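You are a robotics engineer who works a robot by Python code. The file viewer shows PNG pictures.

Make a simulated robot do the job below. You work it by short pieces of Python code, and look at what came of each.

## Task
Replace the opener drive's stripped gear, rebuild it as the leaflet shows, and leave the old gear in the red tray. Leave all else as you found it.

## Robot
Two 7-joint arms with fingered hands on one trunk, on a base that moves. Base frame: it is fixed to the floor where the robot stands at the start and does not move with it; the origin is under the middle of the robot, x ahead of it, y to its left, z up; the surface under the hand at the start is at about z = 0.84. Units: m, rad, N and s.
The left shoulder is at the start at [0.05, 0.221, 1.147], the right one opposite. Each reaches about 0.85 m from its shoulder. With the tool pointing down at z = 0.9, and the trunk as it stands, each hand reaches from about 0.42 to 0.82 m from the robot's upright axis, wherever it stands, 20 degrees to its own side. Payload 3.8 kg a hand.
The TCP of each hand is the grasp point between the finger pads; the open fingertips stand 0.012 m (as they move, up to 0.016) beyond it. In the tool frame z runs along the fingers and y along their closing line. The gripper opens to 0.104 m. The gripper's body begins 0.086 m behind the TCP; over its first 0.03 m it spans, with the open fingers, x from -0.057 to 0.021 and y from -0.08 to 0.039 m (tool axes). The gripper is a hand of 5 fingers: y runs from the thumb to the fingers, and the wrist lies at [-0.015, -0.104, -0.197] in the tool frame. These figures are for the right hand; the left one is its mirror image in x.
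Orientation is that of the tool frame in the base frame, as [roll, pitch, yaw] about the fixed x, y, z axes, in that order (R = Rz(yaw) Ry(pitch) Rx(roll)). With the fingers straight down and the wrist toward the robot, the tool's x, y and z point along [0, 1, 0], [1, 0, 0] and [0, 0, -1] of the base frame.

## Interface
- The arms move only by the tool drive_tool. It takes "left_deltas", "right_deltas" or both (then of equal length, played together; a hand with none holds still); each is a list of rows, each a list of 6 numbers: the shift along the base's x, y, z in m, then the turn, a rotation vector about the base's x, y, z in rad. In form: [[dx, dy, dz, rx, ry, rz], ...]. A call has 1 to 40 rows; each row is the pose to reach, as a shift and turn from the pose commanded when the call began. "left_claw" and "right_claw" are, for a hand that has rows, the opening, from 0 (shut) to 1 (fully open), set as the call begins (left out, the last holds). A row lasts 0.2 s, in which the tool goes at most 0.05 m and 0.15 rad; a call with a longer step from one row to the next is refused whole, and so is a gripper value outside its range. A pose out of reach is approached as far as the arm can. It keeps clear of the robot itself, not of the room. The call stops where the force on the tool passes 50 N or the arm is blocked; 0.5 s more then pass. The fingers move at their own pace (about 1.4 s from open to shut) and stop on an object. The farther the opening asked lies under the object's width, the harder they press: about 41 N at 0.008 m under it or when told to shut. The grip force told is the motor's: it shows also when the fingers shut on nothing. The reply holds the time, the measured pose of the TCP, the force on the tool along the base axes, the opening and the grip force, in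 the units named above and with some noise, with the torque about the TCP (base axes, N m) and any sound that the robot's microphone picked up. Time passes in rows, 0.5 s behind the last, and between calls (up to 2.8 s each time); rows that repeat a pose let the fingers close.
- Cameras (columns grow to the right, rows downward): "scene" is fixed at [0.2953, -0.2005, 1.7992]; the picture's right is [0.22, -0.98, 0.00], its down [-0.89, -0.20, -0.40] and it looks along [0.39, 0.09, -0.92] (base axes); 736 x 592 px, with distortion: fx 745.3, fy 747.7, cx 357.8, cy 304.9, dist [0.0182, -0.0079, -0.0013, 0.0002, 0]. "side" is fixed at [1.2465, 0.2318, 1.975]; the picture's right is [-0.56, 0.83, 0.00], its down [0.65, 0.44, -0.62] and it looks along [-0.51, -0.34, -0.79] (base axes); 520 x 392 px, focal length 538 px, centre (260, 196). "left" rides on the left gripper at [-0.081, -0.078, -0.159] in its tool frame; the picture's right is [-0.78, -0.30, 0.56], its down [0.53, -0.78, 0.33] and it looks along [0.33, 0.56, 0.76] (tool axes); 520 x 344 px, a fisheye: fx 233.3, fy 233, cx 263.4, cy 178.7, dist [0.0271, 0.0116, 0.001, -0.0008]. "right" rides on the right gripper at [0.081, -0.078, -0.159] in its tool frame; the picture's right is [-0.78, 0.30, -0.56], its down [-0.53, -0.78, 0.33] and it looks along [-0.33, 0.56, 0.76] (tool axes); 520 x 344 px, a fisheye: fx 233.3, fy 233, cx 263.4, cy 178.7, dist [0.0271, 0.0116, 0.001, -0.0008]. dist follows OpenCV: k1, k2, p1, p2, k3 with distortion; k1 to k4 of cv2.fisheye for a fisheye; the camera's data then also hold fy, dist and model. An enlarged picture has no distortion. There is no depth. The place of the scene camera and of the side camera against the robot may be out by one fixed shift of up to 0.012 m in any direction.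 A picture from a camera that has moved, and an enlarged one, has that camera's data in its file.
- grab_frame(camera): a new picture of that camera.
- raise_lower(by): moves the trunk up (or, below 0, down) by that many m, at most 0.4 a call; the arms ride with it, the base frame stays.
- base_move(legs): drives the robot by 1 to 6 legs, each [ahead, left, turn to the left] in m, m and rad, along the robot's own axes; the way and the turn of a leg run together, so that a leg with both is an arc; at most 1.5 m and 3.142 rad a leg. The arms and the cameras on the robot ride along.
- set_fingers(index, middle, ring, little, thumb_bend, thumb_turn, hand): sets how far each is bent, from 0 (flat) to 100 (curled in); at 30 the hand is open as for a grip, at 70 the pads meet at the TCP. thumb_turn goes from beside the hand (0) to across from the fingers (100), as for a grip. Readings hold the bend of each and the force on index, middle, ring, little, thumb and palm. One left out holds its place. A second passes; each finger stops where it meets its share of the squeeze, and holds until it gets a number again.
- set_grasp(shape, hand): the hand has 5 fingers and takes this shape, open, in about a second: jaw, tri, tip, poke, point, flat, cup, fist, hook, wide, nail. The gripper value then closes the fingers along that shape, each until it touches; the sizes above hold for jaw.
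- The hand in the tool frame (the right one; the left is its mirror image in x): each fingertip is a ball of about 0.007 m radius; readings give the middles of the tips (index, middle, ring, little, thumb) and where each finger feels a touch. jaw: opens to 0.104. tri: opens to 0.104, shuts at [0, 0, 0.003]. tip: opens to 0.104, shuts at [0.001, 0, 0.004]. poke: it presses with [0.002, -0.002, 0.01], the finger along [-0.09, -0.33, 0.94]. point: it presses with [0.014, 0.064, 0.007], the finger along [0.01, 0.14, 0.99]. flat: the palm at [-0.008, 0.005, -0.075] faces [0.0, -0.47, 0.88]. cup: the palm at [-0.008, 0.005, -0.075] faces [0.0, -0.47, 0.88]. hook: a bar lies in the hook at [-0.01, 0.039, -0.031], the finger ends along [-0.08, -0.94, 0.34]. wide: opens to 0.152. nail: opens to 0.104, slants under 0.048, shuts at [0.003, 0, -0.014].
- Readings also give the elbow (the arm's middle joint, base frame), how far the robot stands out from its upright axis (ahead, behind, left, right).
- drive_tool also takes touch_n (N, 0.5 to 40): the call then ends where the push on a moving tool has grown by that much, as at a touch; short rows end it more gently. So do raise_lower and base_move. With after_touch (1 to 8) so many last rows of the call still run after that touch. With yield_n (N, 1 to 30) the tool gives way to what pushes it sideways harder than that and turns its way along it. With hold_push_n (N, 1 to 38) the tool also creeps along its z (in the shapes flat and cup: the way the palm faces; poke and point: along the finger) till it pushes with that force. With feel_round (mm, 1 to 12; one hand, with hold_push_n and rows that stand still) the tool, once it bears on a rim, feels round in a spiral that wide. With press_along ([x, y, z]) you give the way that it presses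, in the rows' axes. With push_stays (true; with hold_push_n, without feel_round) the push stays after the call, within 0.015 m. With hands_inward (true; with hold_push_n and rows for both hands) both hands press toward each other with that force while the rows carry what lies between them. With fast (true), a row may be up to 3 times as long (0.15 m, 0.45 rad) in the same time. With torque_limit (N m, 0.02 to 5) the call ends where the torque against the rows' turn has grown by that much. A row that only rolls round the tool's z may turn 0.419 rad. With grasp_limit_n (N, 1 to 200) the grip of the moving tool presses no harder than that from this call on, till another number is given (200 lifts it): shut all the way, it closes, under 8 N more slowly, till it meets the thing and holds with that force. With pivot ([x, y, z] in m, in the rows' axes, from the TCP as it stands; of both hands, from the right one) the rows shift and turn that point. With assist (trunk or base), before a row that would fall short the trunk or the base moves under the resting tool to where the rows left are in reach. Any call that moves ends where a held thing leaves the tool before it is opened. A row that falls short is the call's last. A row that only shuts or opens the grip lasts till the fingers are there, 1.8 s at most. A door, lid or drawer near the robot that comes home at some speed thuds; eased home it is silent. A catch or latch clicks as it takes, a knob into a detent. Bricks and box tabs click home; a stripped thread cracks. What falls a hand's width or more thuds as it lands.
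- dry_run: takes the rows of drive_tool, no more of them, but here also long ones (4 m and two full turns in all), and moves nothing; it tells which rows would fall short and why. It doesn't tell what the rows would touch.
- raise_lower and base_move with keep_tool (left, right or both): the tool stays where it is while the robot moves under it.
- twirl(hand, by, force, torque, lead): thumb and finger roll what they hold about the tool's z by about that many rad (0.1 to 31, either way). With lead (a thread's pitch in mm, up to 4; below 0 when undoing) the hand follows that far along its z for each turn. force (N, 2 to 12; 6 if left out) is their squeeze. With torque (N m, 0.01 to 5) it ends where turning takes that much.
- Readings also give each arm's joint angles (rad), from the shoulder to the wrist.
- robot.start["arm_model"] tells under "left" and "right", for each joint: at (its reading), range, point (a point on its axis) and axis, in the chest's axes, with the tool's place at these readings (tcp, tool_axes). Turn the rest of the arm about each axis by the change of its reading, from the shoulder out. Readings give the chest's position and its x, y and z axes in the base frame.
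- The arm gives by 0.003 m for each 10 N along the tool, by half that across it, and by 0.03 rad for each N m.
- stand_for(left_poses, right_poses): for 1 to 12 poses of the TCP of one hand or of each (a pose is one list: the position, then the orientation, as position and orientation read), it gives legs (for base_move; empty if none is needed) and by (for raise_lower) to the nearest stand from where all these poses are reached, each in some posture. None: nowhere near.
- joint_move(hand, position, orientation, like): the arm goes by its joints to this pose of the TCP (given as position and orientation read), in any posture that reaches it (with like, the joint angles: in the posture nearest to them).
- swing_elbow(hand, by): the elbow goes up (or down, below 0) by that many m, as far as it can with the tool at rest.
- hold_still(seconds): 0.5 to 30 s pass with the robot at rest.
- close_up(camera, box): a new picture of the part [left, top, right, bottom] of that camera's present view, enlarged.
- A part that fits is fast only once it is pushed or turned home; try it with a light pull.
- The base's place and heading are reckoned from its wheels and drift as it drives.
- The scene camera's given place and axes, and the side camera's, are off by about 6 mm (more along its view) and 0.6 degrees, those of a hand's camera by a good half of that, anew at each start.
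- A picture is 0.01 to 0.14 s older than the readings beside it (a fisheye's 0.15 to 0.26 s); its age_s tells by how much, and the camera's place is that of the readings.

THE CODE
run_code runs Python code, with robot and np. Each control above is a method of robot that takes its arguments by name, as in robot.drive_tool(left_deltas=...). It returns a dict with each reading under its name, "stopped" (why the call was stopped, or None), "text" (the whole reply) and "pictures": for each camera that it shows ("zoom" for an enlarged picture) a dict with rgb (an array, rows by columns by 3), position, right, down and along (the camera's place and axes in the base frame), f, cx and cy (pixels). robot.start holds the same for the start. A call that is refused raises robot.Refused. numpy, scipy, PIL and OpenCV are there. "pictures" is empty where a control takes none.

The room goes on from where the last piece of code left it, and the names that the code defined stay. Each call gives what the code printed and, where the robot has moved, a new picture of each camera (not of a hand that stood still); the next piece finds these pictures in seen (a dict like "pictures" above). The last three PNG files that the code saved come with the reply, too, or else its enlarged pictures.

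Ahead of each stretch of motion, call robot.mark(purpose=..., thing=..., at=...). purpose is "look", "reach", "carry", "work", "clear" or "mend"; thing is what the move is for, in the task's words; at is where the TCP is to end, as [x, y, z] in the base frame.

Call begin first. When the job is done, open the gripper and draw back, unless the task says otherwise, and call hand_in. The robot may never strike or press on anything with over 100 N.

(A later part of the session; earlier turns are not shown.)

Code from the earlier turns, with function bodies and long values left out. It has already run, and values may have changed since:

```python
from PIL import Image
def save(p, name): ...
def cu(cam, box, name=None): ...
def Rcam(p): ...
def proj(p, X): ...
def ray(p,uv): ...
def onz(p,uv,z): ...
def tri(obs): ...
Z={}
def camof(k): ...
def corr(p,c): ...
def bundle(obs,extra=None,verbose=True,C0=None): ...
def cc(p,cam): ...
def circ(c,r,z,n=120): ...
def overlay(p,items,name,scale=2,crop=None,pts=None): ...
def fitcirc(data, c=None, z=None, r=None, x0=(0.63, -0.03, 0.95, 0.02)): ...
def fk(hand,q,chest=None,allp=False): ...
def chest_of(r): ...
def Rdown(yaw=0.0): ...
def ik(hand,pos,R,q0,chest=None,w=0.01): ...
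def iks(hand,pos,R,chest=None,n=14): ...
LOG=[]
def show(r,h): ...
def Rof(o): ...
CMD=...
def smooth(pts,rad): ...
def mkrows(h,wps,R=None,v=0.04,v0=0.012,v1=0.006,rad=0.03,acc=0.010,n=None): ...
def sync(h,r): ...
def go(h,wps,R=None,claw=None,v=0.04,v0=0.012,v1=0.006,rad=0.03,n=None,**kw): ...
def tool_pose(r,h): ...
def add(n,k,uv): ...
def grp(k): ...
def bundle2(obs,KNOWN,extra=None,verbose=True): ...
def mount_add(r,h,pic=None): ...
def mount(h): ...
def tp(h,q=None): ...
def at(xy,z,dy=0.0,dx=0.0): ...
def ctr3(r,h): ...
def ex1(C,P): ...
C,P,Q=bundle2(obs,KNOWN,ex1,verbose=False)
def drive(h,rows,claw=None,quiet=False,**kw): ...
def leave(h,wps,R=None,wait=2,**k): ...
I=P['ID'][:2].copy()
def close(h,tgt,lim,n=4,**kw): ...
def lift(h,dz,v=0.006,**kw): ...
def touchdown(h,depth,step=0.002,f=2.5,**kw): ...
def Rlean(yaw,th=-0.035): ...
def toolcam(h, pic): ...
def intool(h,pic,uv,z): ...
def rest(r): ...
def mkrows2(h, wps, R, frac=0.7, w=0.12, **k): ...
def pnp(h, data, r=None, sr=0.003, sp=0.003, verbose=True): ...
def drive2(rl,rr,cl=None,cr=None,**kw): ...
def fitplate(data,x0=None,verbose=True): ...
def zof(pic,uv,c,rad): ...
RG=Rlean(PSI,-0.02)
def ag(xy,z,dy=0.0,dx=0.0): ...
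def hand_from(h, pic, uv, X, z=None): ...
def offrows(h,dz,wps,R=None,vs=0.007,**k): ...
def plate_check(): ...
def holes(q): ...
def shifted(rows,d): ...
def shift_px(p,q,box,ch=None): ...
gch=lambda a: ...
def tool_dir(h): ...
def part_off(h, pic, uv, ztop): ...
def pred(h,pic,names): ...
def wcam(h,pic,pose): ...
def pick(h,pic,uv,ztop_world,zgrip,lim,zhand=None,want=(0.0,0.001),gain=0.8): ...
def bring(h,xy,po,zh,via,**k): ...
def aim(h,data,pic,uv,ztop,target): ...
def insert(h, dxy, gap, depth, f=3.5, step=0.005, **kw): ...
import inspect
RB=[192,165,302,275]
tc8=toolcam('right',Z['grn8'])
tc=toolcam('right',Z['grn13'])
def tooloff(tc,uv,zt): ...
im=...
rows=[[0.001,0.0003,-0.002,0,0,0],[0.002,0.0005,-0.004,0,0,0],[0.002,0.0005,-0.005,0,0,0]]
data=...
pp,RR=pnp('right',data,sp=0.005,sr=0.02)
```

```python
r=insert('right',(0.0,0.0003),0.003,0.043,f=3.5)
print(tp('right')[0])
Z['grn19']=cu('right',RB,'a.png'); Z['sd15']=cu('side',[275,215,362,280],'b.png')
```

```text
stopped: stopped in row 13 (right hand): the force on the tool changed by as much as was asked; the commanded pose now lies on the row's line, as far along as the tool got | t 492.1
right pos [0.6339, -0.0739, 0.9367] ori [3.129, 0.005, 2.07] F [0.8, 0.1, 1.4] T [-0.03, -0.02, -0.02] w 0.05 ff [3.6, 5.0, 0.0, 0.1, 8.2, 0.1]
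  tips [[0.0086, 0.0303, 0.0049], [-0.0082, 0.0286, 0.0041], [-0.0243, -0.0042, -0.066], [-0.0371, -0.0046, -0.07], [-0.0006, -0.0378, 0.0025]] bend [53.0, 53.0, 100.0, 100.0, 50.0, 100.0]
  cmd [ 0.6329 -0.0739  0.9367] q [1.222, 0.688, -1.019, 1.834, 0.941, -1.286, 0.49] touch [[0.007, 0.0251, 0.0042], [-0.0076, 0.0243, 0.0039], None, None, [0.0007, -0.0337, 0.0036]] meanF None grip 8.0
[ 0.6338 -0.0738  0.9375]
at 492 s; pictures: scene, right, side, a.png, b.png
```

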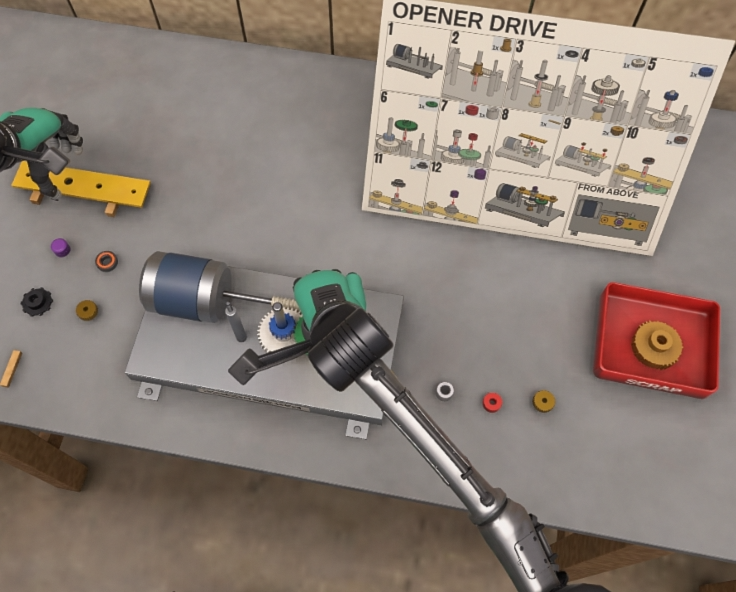

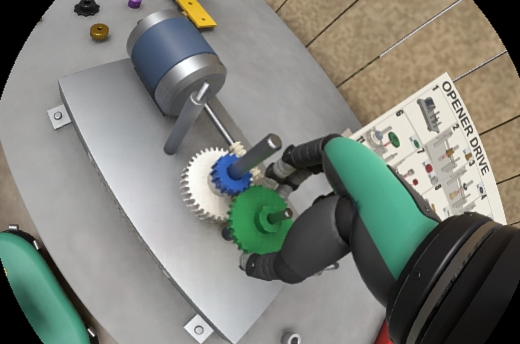

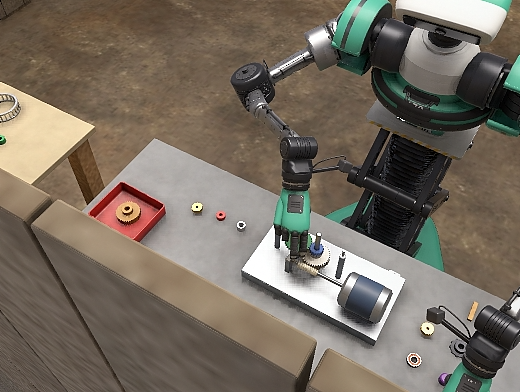

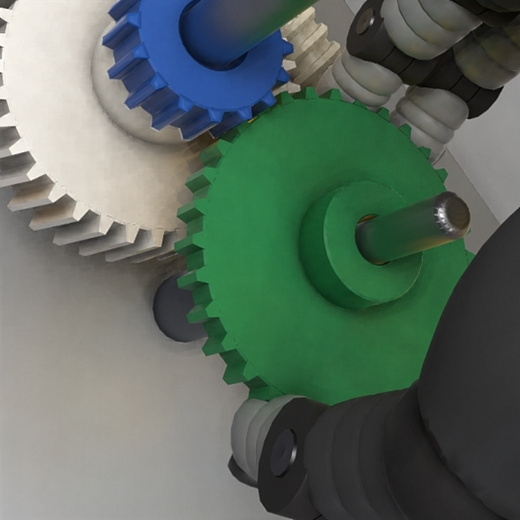

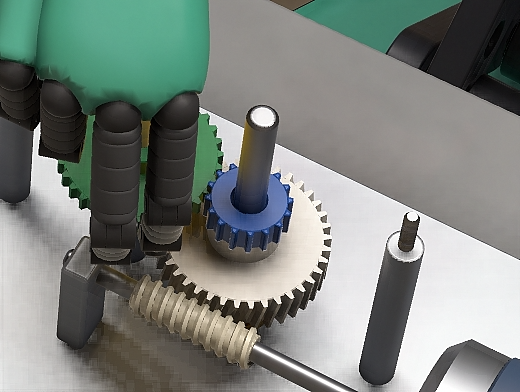

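```python
for r_ in LOG:
    p=np.array(r_['right_position'])
    if r_['right_finger_force']>3 or (p[2]<0.87):
        print(r_['t'],p,r_['right_orientation'],r_['right_width'],r_['right_finger_force'],r_['right_bend'],r_['right_finger forces'])
print([k for k in Z if k[:3] in ('red','sil','nut')])
```

```text
322.8 [ 0.6331 -0.1286  0.9915] [3.116, 0.009, -2.388] 0.0194 7.3 [61.0, 100.0, 100.0, 100.0, 62.0, 100.0] [6.4, 0.0, 0.0, 0.0, 6.5, 0.1]
329.2 [ 0.6292 -0.3698  0.8623] [-3.14, 0.0, 1.621] 0.0277 40.9 [55.0, 100.0, 100.0, 100.0, 65.0, 100.0] [29.2, 0.0, 0.0, 0.0, 29.2, 0.0]
331.3 [ 0.6286 -0.37    0.8526] [3.141, 0.0, 1.621] 0.0277 41.3 [56.0, 100.0, 100.0, 100.0, 65.0, 100.0] [28.6, 0.1, 0.0, 0.1, 28.8, 0.0]
332.2 [ 0.6287 -0.3699  0.8526] [3.141, 0.0, 1.621] 0.0277 40.7 [56.0, 100.0, 100.0, 100.0, 65.0, 100.0] [28.6, 0.0, 0.0, 0.0, 28.9, 0.1]
358.5 [ 0.6283 -0.0761  0.9598] [3.127, 0.003, 2.069] 0.0179 8.2 [64.0, 64.0, 97.0, 98.0, 63.0, 100.0] [3.8, 3.5, 0.0, 0.0, 6.8, 0.0]
362.3 [ 0.6202 -0.3074  0.8594] [3.127, 0.003, 2.069] 0.0168 8.8 [64.0, 64.0, 100.0, 100.0, 64.0, 100.0] [4.0, 4.1, 0.0, 0.0, 7.6, 0.0]
364.0 [ 0.6205 -0.3065  0.8535] [3.127, 0.003, 2.069] 0.0169 8.6 [64.0, 64.0, 100.0, 100.0, 64.0, 100.0] [4.2, 4.4, 0.1, 0.1, 8.8, 0.0]
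367.3 [ 0.6195 -0.3058  0.8518] [3.127, 0.003, 2.069] 0.0158 9.3 [63.0, 64.0, 100.0, 100.0, 64.0, 100.0] [4.4, 5.1, 0.0, 0.0, 9.3, 0.0]
368.7 [ 0.6197 -0.3058  0.8519] [3.127, 0.003, 2.069] 0.0159 9.2 [63.0, 64.0, 100.0, 100.0, 64.0, 100.0] [4.3, 5.1, 0.1, 0.0, 8.7, 0.0]
374.0 [ 0.6256 -0.0277  0.9553] [3.125, 0.003, 2.069] 0.0136 8.7 [65.0, 63.0, 97.0, 98.0, 64.0, 100.0] [3.9, 5.4, 0.1, 0.0, 5.7, 0.0]
378.6 [ 0.6187 -0.2403  0.8588] [3.127, 0.003, 2.069] 0.013 9.2 [67.0, 64.0, 100.0, 100.0, 64.0, 100.0] [4.2, 6.0, 0.1, 0.0, 8.6, 0.0]
380.3 [ 0.6194 -0.2413  0.8527] [3.127, 0.003, 2.069] 0.0135 8.8 [66.0, 64.0, 100.0, 100.0, 64.0, 100.0] [4.2, 5.6, 0.0, 0.0, 9.6, 0.0]
387.6 [ 0.6269 -0.0754  0.9509] [3.125, 0.005, 2.069] 0.0264 8.5 [63.0, 63.0, 96.0, 97.0, 57.0, 100.0] [4.0, 2.7, 0.1, 0.0, 5.6, 0.0]
388.6 [ 0.6264 -0.0748  0.9506] [3.127, 0.003, 2.069] 0.0239 7.8 [64.0, 64.0, 100.0, 100.0, 57.0, 100.0] [4.7, 2.3, 0.1, 0.1, 6.5, 0.0]
390.6 [ 0.6278 -0.0752  0.9501] [3.127, 0.003, 2.069] 0.0251 7.9 [63.0, 63.0, 97.0, 98.0, 61.0, 100.0] [0.9, 1.0, 0.0, 0.0, 2.0, 0.1]
392.4 [ 0.6264 -0.0741  0.9505] [3.125, 0.003, 2.069] 0.0211 7.7 [64.0, 64.0, 100.0, 100.0, 62.0, 100.0] [2.6, 2.2, 0.0, 0.1, 5.6, 0.1]
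393.9 [ 0.6276 -0.0736  0.9673] [3.127, 0.003, 2.069] 0.021 7.1 [64.0, 64.0, 100.0, 100.0, 62.0, 100.0] [1.7, 1.7, 0.0, 0.1, 4.0, 0.0]
395.2 [ 0.628  -0.075   0.9792] [3.127, 0.003, 2.069] 0.0187 6.6 [65.0, 64.0, 100.0, 100.0, 63.0, 100.0] [2.2, 2.1, 0.1, 0.0, 4.0, 0.0]
396.6 [ 0.6279 -0.0751  0.9653] [3.127, 0.003, 2.069] 0.0143 7.3 [70.0, 69.0, 100.0, 100.0, 65.0, 100.0] [0.0, 0.0, 0.0, 0.0, 1.6, 0.0]
401.8 [ 0.6296 -0.0749  0.9373] [3.127, 0.003, 2.069] 0.0523 8.2 [50.0, 50.0, 99.0, 100.0, 50.0, 100.0] [3.4, 4.1, 0.0, 0.0, 7.0, 0.0]
403.4 [ 0.6299 -0.0754  0.9644] [3.125, 0.003, 2.069] 0.0518 8.3 [50.0, 50.0, 100.0, 100.0, 50.0, 100.0] [3.4, 4.1, 0.1, 0.1, 7.7, 0.0]
407.2 [ 0.6367 -0.3698  0.8657] [3.127, 0.003, 2.069] 0.0517 8.1 [50.0, 50.0, 100.0, 100.0, 50.0, 100.0] [3.3, 4.0, 0.0, 0.0, 7.3, 0.0]
409.1 [ 0.6378 -0.3697  0.8615] [3.127, 0.003, 2.069] 0.0522 8.0 [50.0, 51.0, 100.0, 100.0, 50.0, 99.0] [3.5, 4.4, 0.0, 0.1, 7.7, 0.0]
416.0 [ 0.6277 -0.0296  0.944 ] [3.127, 0.003, 2.069] 0.0237 9.2 [62.0, 62.0, 96.0, 98.0, 61.0, 100.0] [3.5, 4.0, 0.1, 0.0, 7.2, 0.0]
421.0 [ 0.6951 -0.3001  0.859 ] [3.127, 0.003, 2.069] 0.0218 8.5 [62.0, 62.0, 100.0, 100.0, 61.0, 100.0] [4.4, 4.4, 0.0, 0.1, 7.9, 0.0]
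422.7 [ 0.6945 -0.2987  0.8521] [3.127, 0.003, 2.069] 0.0218 9.6 [62.0, 62.0, 100.0, 100.0, 61.0, 100.0] [4.7, 4.4, 0.0, 0.1, 8.8, 0.0]
431.1 [ 0.6265 -0.0279  0.9341] [3.127, 0.005, 2.068] 0.0194 9.6 [62.0, 62.0, 100.0, 100.0, 63.0, 100.0] [4.9, 3.6, 0.0, 0.0, 9.1, 0.1]
433.7 [ 0.626  -0.0285  0.9781] [3.127, 0.005, 2.068] 0.0198 9.8 [62.0, 62.0, 100.0, 100.0, 62.0, 100.0] [5.3, 3.6, 0.1, 0.0, 8.8, 0.1]
439.5 [ 0.7461 -0.5054  0.8823] [3.124, 0.003, 1.366] 0.0201 10.2 [63.0, 62.0, 100.0, 100.0, 63.0, 100.0] [6.0, 4.9, 0.0, 0.0, 8.7, 0.1]
441.2 [ 0.7482 -0.5054  0.8739] [3.126, 0.005, 1.366] 0.0207 10.0 [63.0, 62.0, 100.0, 100.0, 63.0, 100.0] [6.3, 5.2, 0.1, 0.1, 9.6, 0.0]
446.2 [ 0.7789 -0.2375  0.8698] [3.125, 0.003, 2.069] 0.0363 0.2 [56.0, 55.0, 95.0, 96.0, 57.0, 100.0] [0.0, 0.1, 0.1, 0.0, 0.0, 0.0]
447.8 [ 0.7789 -0.2372  0.8698] [3.125, 0.003, 2.069] 0.021 10.0 [61.0, 62.0, 99.0, 100.0, 63.0, 100.0] [4.7, 4.5, 0.1, 0.0, 9.1, 0.1]
451.4 [ 0.6261 -0.0276  1.0359] [3.127, 0.004, 2.069] 0.0209 10.0 [62.0, 62.0, 100.0, 100.0, 62.0, 100.0] [4.4, 4.5, 0.0, 0.0, 8.8, 0.0]
457.5 [ 0.6272 -0.0269  0.9317] [3.129, 0.004, 2.068] 0.0196 10.0 [62.0, 62.0, 100.0, 100.0, 63.0, 100.0] [5.4, 4.7, 0.0, 0.1, 10.0, 0.0]
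462.3 [ 0.6922 -0.2984  0.8583] [3.129, 0.004, 2.07] 0.0418 0.1 [54.0, 54.0, 95.0, 96.0, 54.0, 100.0] [0.0, 0.1, 0.0, 0.1, 0.1, 0.0]
463.2 [ 0.6927 -0.2979  0.8531] [3.129, 0.006, 2.07] 0.0418 0.1 [54.0, 54.0, 95.0, 96.0, 54.0, 100.0] [0.0, 0.0, 0.0, 0.0, 0.1, 0.0]
465.0 [ 0.6929 -0.2978  0.8531] [3.127, 0.005, 2.069] 0.0196 7.1 [62.0, 61.0, 99.0, 100.0, 63.0, 100.0] [3.5, 3.7, 0.1, 0.1, 6.6, 0.0]
468.8 [ 0.6254 -0.026   1.0322] [3.129, 0.005, 2.07] 0.0199 8.8 [62.0, 62.0, 100.0, 100.0, 62.0, 100.0] [4.4, 5.0, 0.0, 0.1, 9.1, 0.1]
470.8 [ 0.6274 -0.0269  1.0089] [3.13, 0.005, 2.07] 0.021 9.2 [63.0, 62.0, 100.0, 100.0, 62.0, 100.0] [4.6, 4.9, 0.1, 0.0, 9.2, 0.1]
475.5 [ 0.6275 -0.027   0.943 ] [3.127, 0.005, 2.07] 0.021 9.0 [63.0, 62.0, 100.0, 100.0, 62.0, 100.0] [4.9, 5.1, 0.0, 0.0, 9.4, 0.1]
480.8 [ 0.636  -0.3691  0.8659] [3.13, 0.003, 2.07] 0.0766 0.1 [41.0, 42.0, 95.0, 96.0, 40.0, 99.0] [0.0, 0.0, 0.0, 0.0, 0.0, 0.0]
481.8 [ 0.6368 -0.3718  0.8588] [3.131, 0.005, 2.069] 0.0761 0.0 [41.0, 42.0, 95.0, 96.0, 40.0, 99.0] [0.0, 0.0, 0.0, 0.0, 0.0, 0.0]
483.7 [ 0.6368 -0.3716  0.8588] [3.129, 0.005, 2.069] 0.0513 7.5 [52.0, 53.0, 99.0, 99.0, 48.0, 100.0] [3.6, 4.2, 0.1, 0.0, 7.9, 0.0]
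488.1 [ 0.6329 -0.0742  0.981 ] [3.129, 0.006, 2.068] 0.0508 7.9 [52.0, 53.0, 100.0, 100.0, 49.0, 100.0] [3.6, 4.4, 0.1, 0.0, 8.1, 0.0]
488.9 [ 0.6346 -0.0735  0.9763] [3.129, 0.006, 2.068] 0.0508 7.7 [52.0, 53.0, 100.0, 100.0, 49.0, 100.0] [3.7, 4.4, 0.1, 0.0, 8.1, 0.1]
492.1 [ 0.6339 -0.0739  0.9367] [3.129, 0.005, 2.07] 0.05 8.0 [53.0, 53.0, 100.0, 100.0, 50.0, 100.0] [3.6, 5.0, 0.0, 0.1, 8.2, 0.1]
['red0', 'red1', 'red2', 'sil0', 'sil1', 'sil2']
at 492 s; pictures: none, as the robot has not moved
```

```python
robot.mark(purpose='clear',thing='green gear',at=[0.633,-0.074,1.0])
p0=CMD['right'][0].copy()
rows=leave('right',[p0+[0,0,0.035],at(p0[:2],1.002)],wait=3,v=0.025,v0=0.004,v1=0.02)
r=drive('right',rows,claw=0.072)
Z['grn20']=cu('right',RB,'a.png')
robot.mark(purpose='reach',thing='red spacer',at=[0.6197,-0.3058,0.8535])
tgt=np.array([0.6192,-0.3062])
r=go('right',[at((0.630,-0.17),1.008),at(tgt+[0,0.015],0.93),at(tgt,0.885),at(tgt,0.864)],claw=0.042,v0=0.015,v1=0.003,rad=[0.05,0.04,0.015])
print(tp('right')[0])
Z['red3']=cu('right',RB,'b.png'); Z['sc29']=cu('scene',[240,280,362,378],'c.png')
```

```text
stopped: None | t 494.7
right pos [0.6327, -0.0747, 1.0012] ori [3.129, 0.006, 2.068] F [-0.4, -0.1, 0.4] T [0.01, 0.01, 0.02] w 0.0716 ff [0.0, 0.0, 0.1, 0.0, 0.0, 0.0]
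  tips [[0.0091, 0.0434, 0.0043], [-0.0077, 0.0433, 0.004], [-0.025, -0.0067, -0.0561], [-0.036, -0.0082, -0.0618], [0.0, -0.0448, 0.0029]] bend [43.0, 42.0, 95.0, 96.0, 43.0, 99.0]
  cmd [ 0.6329 -0.0739  1.002 ] q [1.328, 0.656, -0.955, 1.826, 1.028, -1.415, 0.482] touch None meanF None grip 0.0
stopped: None | t 497.4
right pos [0.618, -0.3048, 0.8628] ori [3.127, 0.004, 2.07] F [-0.5, 0.8, 0.0] T [0.0, 0.01, 0.03] w 0.0413 ff [0.1, 0.0, 0.1, 0.0, 0.0, 0.1]
  tips [[0.0099, 0.0278, 0.0043], [-0.0087, 0.028, 0.004], [-0.0251, -0.0072, -0.055], [-0.0372, -0.0078, -0.0619], [-0.0005, -0.0291, 0.0034]] bend [54.0, 54.0, 95.0, 96.0, 54.0, 100.0]
  cmd [ 0.6192 -0.3062  0.864 ] q [0.859, 1.22, -0.812, 1.78, 1.333, -0.908, -0.058] touch None meanF None grip 0.2
[ 0.6189 -0.3073  0.8636]
at 497 s; pictures: scene, right, side, a.png, b.png, c.png
```

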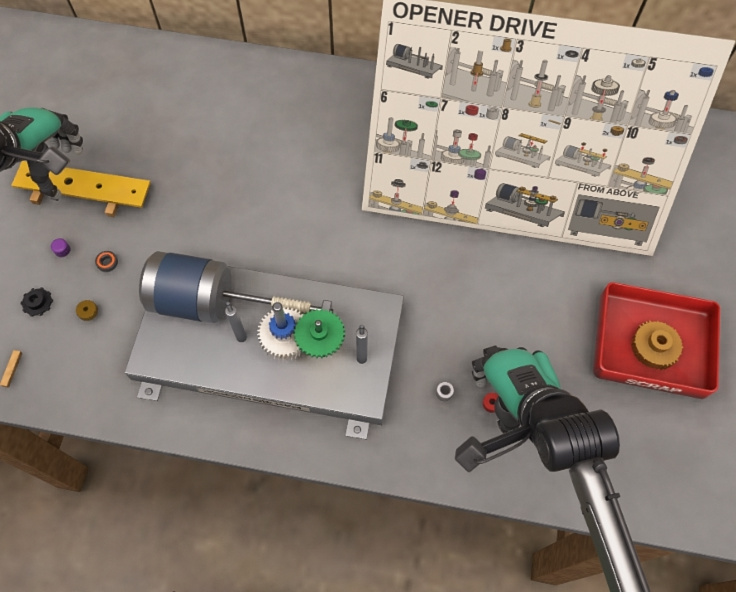

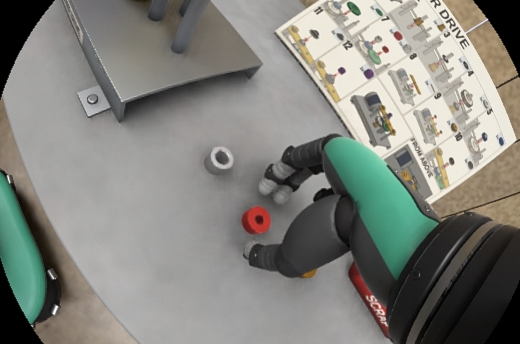

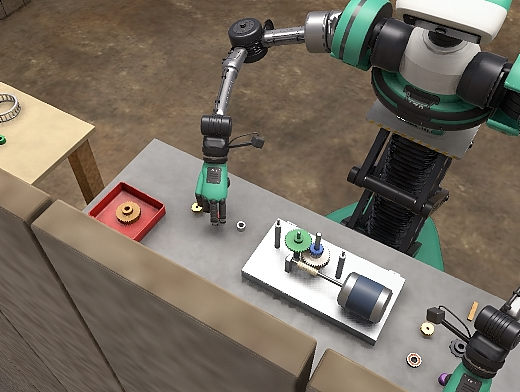

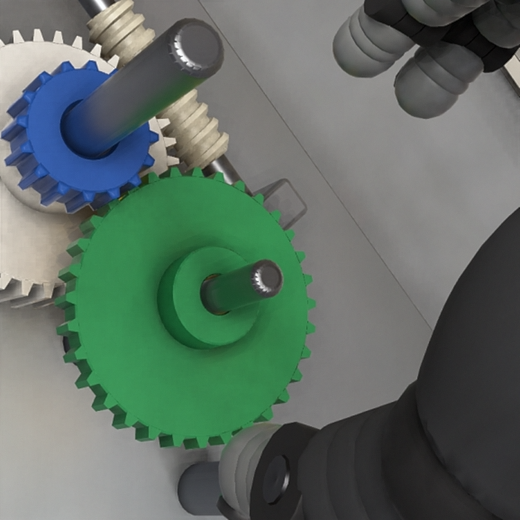

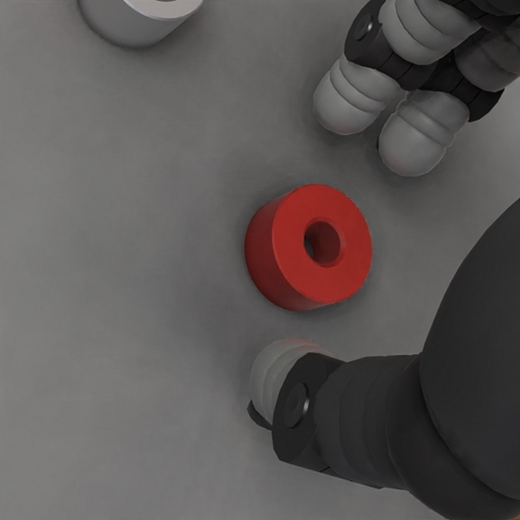

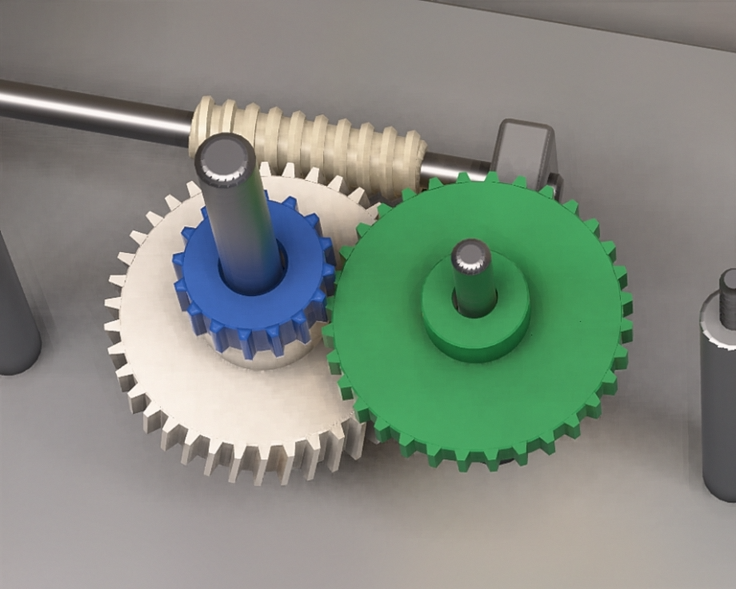

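```python
r=pick('right',Z['red3'],(326,242),0.851,0.8535,9,want=(0.0,0.0005))
Z['red4']=cu('right',RB,'a.png'); save(Z['red1'],'b.png')
```

```text
offset [ 0.0032 -0.0002 -0.013 ] move [ 0.0022 -0.0003] -0.010499999999999954
stopped: None | t 500.3
right pos [0.6233, -0.3069, 0.8529] ori [3.13, 0.003, 2.07] F [0.1, -0.9, 0.8] T [0.01, 0.01, 0.0] w 0.0139 ff [5.4, 4.4, 0.0, 0.1, 9.8, 0.1]
  tips [[0.0076, 0.015, 0.0034], [-0.0094, 0.0141, 0.0046], [-0.0245, -0.0063, -0.0599], [-0.0346, -0.0082, -0.0664], [-0.0006, -0.0157, 0.0034]] bend [63.0, 65.0, 98.0, 100.0, 64.0, 100.0]
  cmd [ 0.6214 -0.3065  0.8535] q [0.85, 1.201, -0.819, 1.754, 1.321, -0.892, -0.07] touch [[0.0055, 0.0115, 0.004], [-0.0072, 0.0082, 0.0041], None, None, [0.0005, -0.0121, 0.0033]] meanF [-0.29, -0.05, 0.94] grip 8.8
[ 0.6216 -0.3056  0.8526] (array([-0.0002,  0.0006]), 0.0163, array([ 0.624 , -0.3067,  0.8491]))
at 500 s; pictures: scene, right, side, a.png, b.png
```

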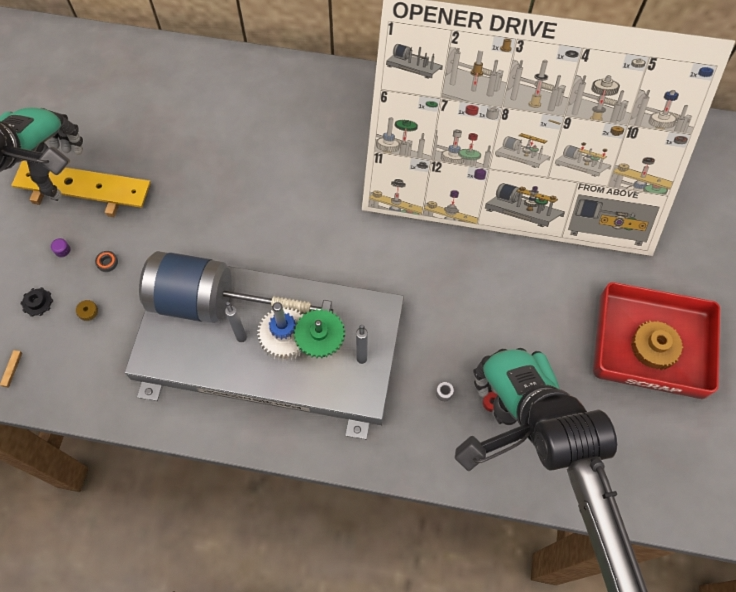

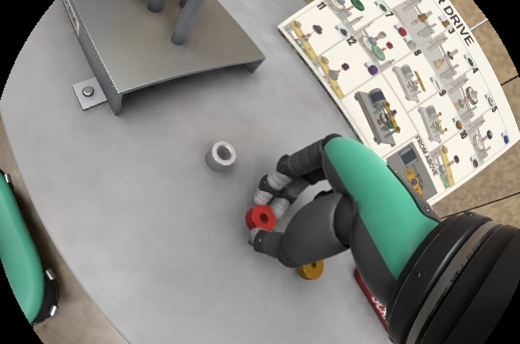

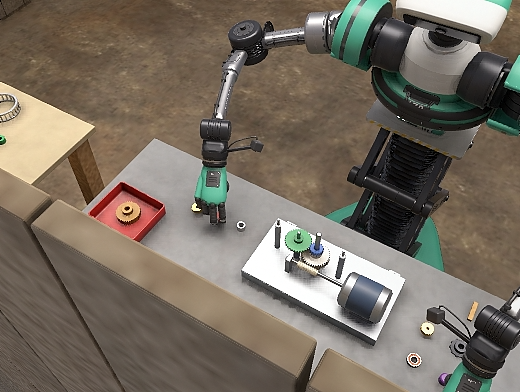

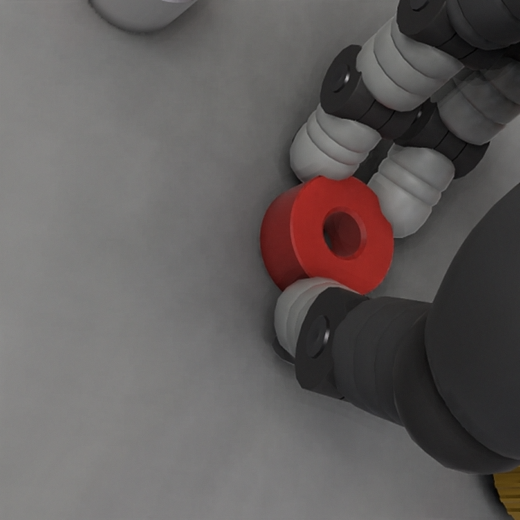

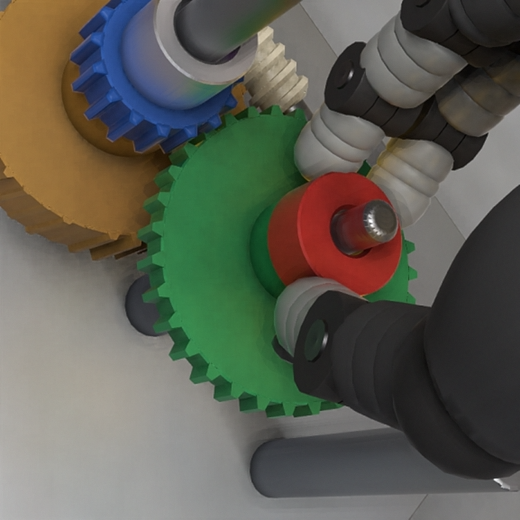

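```python
po=part_off('right',Z['red4'],(345,233),0.002); print(po)
t=np.asarray(I)[:2]-po[:2]+[-0.0002,0.0003]
robot.mark(purpose='carry',thing='red spacer',at=[float(t[0]),float(t[1]),0.96])
def carry(h,via,t,zh,z1=0.97,**k):
    k.setdefault('v',0.036); k.setdefault('acc',0.008)
    rows=offrows(h,0.014,[np.array([CMD[h][0][0],CMD[h][0][1],z1])]+via+[at(t,zh)],vs=0.008,rad=[0.06]*len(via)+[0.015],v1=0.002,**k)
    r=drive(h,rows+[rows[-1]]); print(tp(h)[0]); return r
r=carry('right',[at((0.63,-0.19),1.016),at(t,1.014)],t,0.9865)
def views(tag):
    Z[tag+'a']=cu('right',RB); Z[tag+'b']=cu('right',[165,105,265,205]); Z[tag+'c']=cu('right',[140,270,240,344],'c.png')
    for k,n in (('a','a.png'),('b','b.png')): Image.fromarray(np.asarray(Z[tag+k]['rgb']).astype(np.uint8)).resize((1040,1040),Image.BICUBIC).save(n)
    pred('right',Z[tag+'a'],['NR','ID','MT']); pred('right',Z[tag+'b'],['NL','MT']); pred('right',Z[tag+'c'],['FRa','FRb','BNR'])
views('red5')
```

```text
[ 0.0003  0.0009 -0.002 ]
stopped: None | t 504.3
right pos [0.6297, -0.0769, 0.9844] ori [3.13, 0.005, 2.069] F [0.5, -0.2, -0.1] T [-0.01, -0.02, -0.02] w 0.0143 ff [5.2, 4.5, 0.0, 0.1, 8.8, 0.0]
  tips [[0.0076, 0.015, 0.0034], [-0.0092, 0.0138, 0.003], [-0.0252, -0.0045, -0.065], [-0.0372, -0.0061, -0.07], [-0.0002, -0.0172, 0.0024]] bend [63.0, 65.0, 100.0, 100.0, 64.0, 100.0]
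  cmd [ 0.6292 -0.0755  0.9865] q [1.297, 0.677, -0.965, 1.85, 1.009, -1.389, 0.489] touch [[0.0065, 0.0108, 0.0044], [-0.0069, 0.0089, 0.0026], None, None, [0.0002, -0.0107, 0.0032]] meanF None grip 9.3
[ 0.6297 -0.0754  0.9859]
{'NR': [485.9, 457.5], 'ID': [300.9, 251.4], 'MT': [234.2, 6.9]}
{'NL': [140.2, 71.6], 'MT': [397.0, 325.9]}
{'FRa': [217.5, 278.3], 'FRb': [278.6, 354.7], 'BNR': [409.5, 344.9]}
at 504 s; pictures: scene, right, side, c.png, a.png, b.png
```

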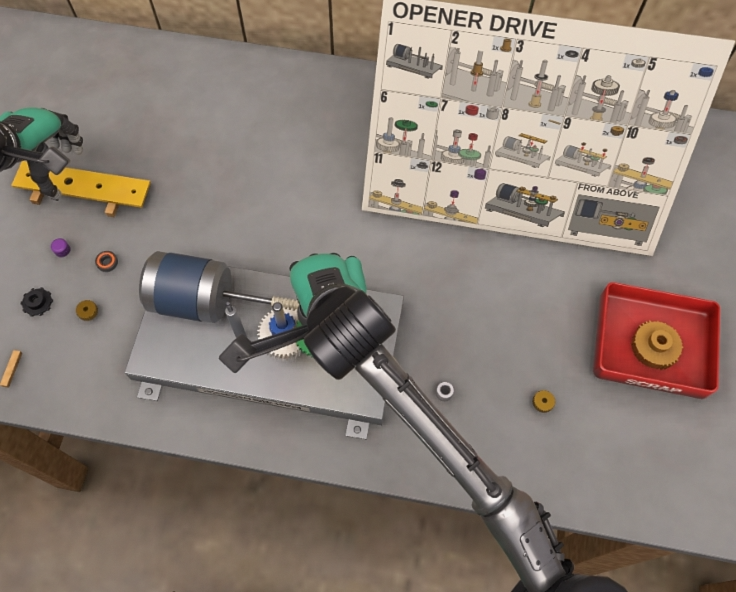

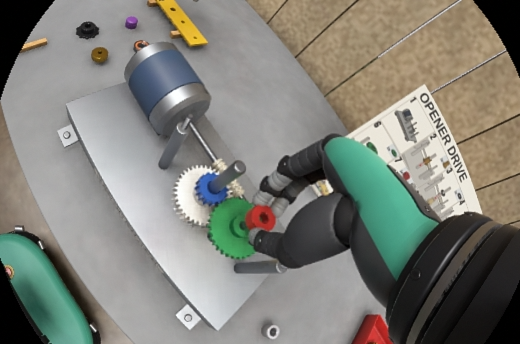

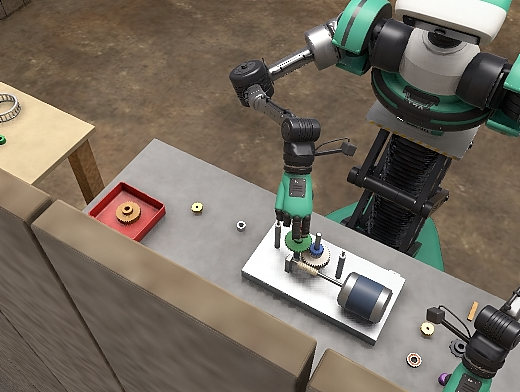

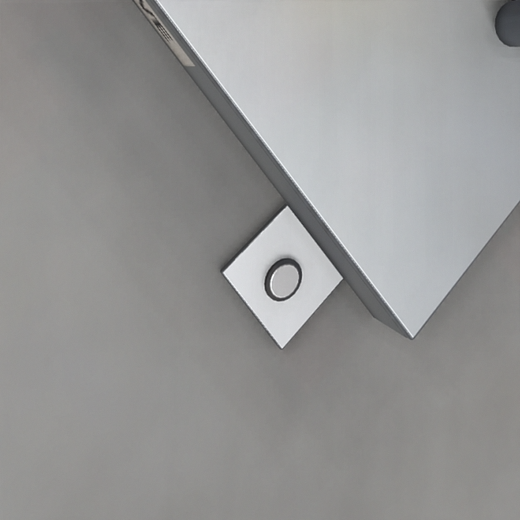

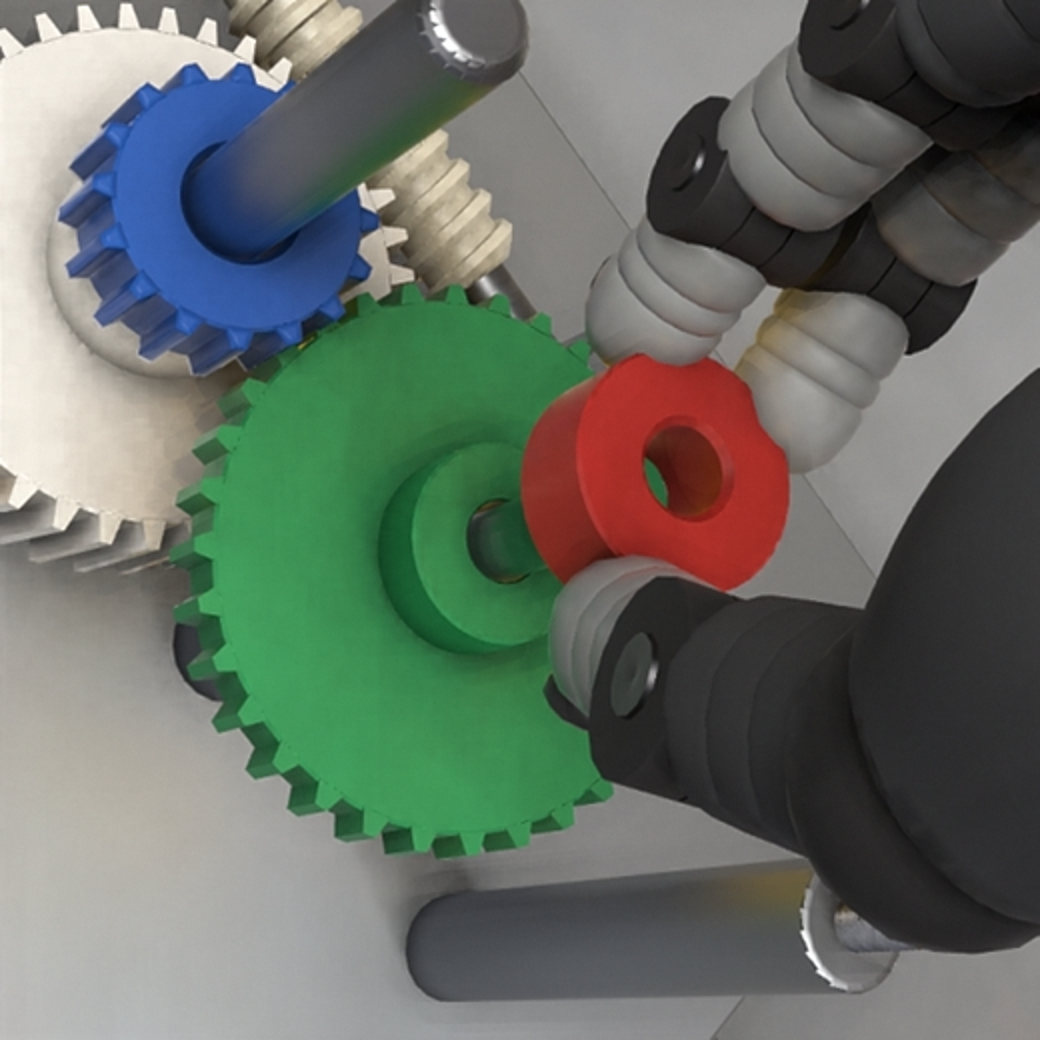

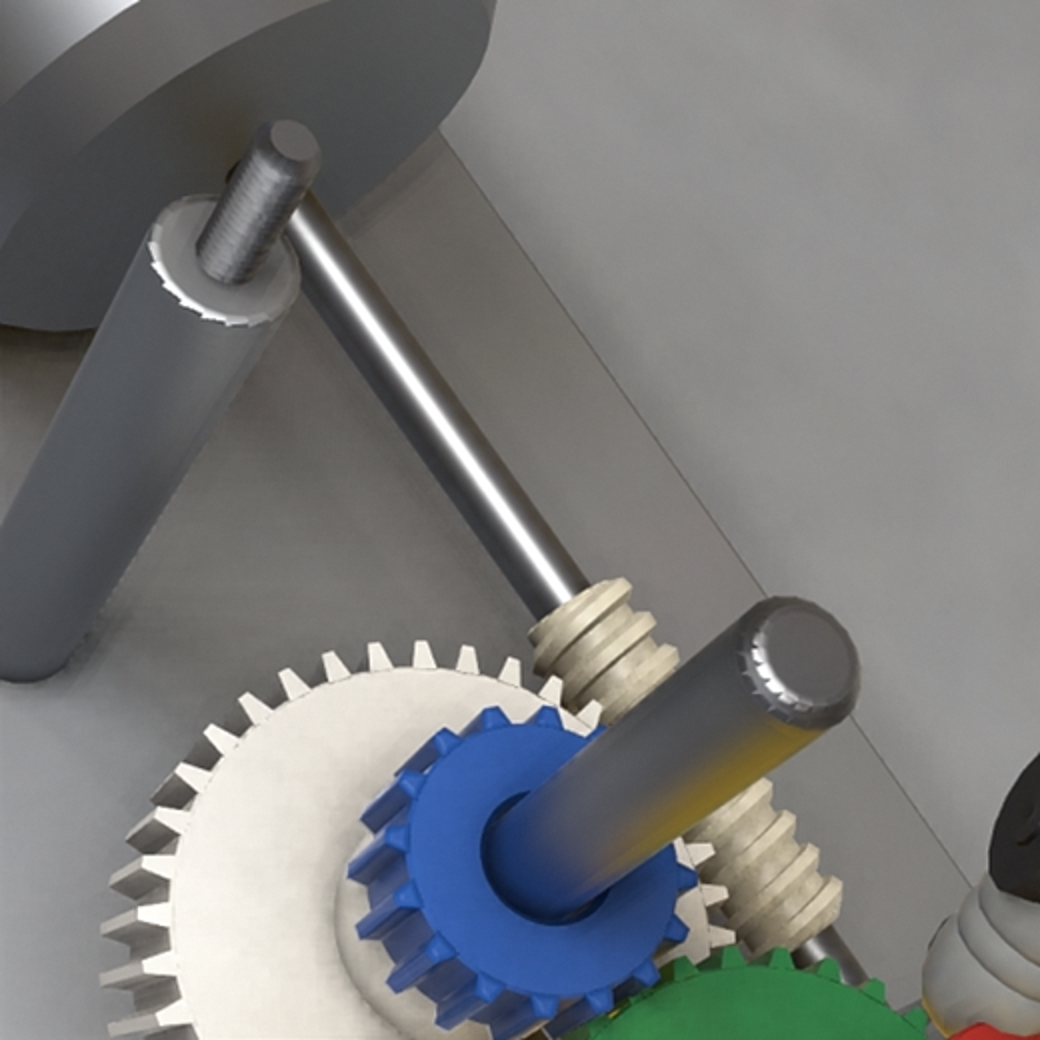

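```python
def dat(tag,nl,mt,fa,fb,bn): return [(Z[tag+'b'],P['NL'],nl),(Z[tag+'b'],P['MT'],mt),(Z[tag+'c'],P['FRa'],fa),(Z[tag+'c'],P['FRb'],fb),(Z[tag+'c'],P['BNR'],bn)]
data=dat('red5',(146.3,70.3),(403.3,326.8),(222,271),(282,349),(412,338.5))
for zt in (0.001,0.002,0.003): d,pp=aim('right',data,Z['red5a'],(343.8,233.8),zt,I)
print(ctr3(r,'right'))
```

```text
pnp pos [ 0.6281 -0.0751  0.9867] d [-0.001   0.0004  0.0002 -0.0046  0.0033 -0.0005] res [ 0.5  0.7 -0.6 -1.1 -0.4  1.3  0.1 -0.9  0.3  0.3]
part [ 0.6274 -0.074   0.9857] correction [ 0.0023 -0.0009]
pnp pos [ 0.6281 -0.0751  0.9867] d [-0.001   0.0004  0.0002 -0.0046  0.0033 -0.0005] res [ 0.5  0.7 -0.6 -1.1 -0.4  1.3  0.1 -0.9  0.3  0.3]
part [ 0.6281 -0.0742  0.9847] correction [ 0.0016 -0.0007]
pnp pos [ 0.6281 -0.0751  0.9867] d [-0.001   0.0004  0.0002 -0.0046  0.0033 -0.0005] res [ 0.5  0.7 -0.6 -1.1 -0.4  1.3  0.1 -0.9  0.3  0.3]
part [ 0.6289 -0.0744  0.9837] correction [ 0.0009 -0.0005]
(array([ 0.0002, -0.0003]), 0.0169, array([ 0.6294, -0.0768,  0.9815]))
at 504 s; pictures: none, as the robot has not moved
```

```python
r=insert('right',(0.0011,-0.0003),0.0045,0.030,f=3.0)
print(tp('right')[0])
Z['red6']=cu('right',RB,'a.png'); Z['sd16']=cu('side',[275,215,362,280],'b.png')
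```

```text
stopped: stopped in row 4 (right hand): the force on the tool changed by as much as was asked; the commanded pose now lies on the row's line, as far along as the tool got | t 505.6
right pos [0.6291, -0.0751, 0.9807] ori [3.13, 0.005, 2.069] F [-0.4, -0.3, -0.2] T [-0.01, 0.03, 0.01] w 0.0143 ff [5.2, 4.4, 0.1, 0.0, 9.4, 0.0]
  tips [[0.0074, 0.0143, 0.0043], [-0.0092, 0.0138, 0.003], [-0.0252, -0.0045, -0.065], [-0.0372, -0.0061, -0.07], [-0.0002, -0.0172, 0.0024]] bend [64.0, 65.0, 100.0, 100.0, 64.0, 100.0]
  cmd [ 0.6303 -0.0758  0.9807] q [1.288, 0.675, -0.969, 1.847, 1.002, -1.379, 0.487] touch [[0.0057, 0.0103, 0.0047], [-0.0061, 0.0096, 0.003], None, None, [-0.0002, -0.0106, 0.0026]] meanF None grip 9.5
[ 0.6301 -0.0752  0.9803]
at 506 s; pictures: scene, right, side, a.png, b.png
```

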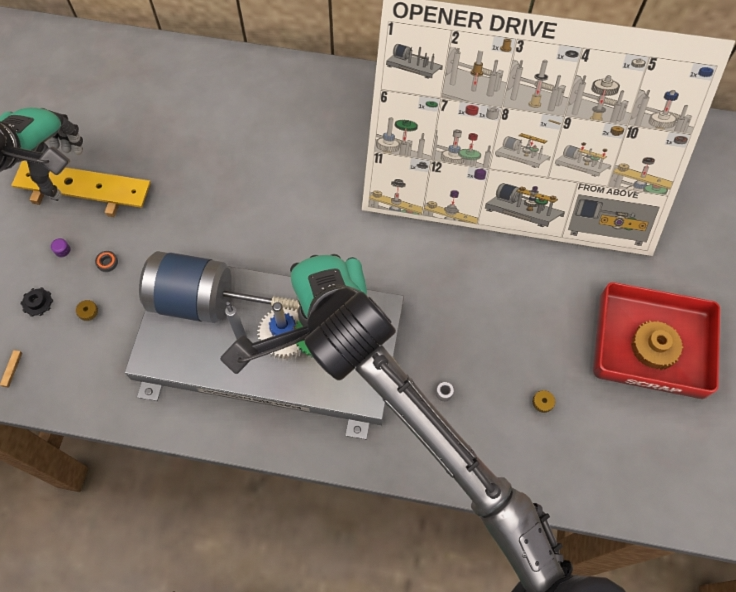

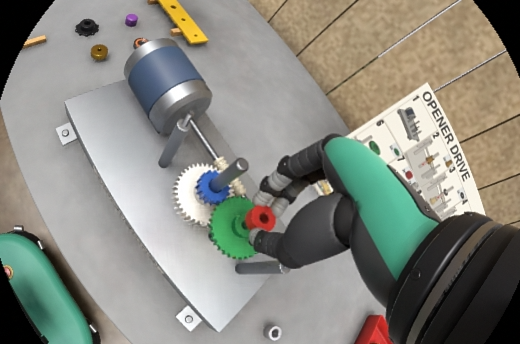

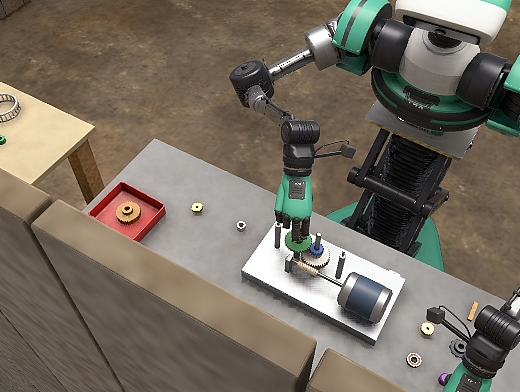

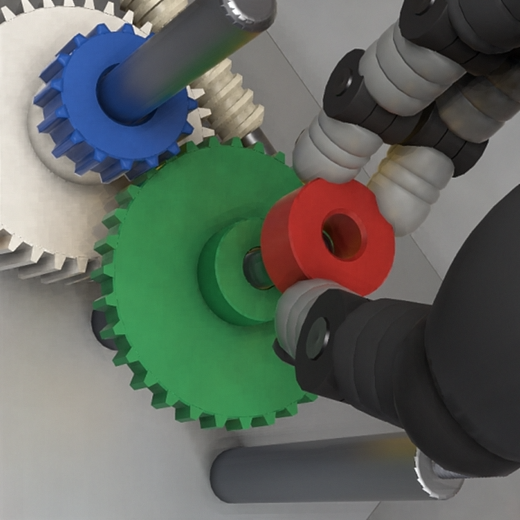

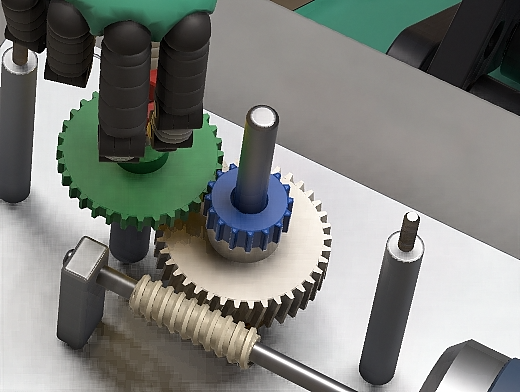

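```python
views('red7')
Z['red7z']=cu('right',[238,196,282,240],'c.png')
print(shift_px(Z['red5a'],Z['red7a'],(300,195,390,275)))
```

```text
{'NR': [502.1, 458.4], 'ID': [312.0, 247.2], 'MT': [244.9, -4.9]}
{'NL': [144.3, 52.5], 'MT': [408.7, 313.0]}
{'FRa': [217.9, 284.9], 'FRb': [280.3, 362.8], 'BNR': [414.1, 353.0]}
(array([-0.21,  0.87], dtype=float32), 0.968)
at 506 s; pictures: a.png, b.png, c.png
```

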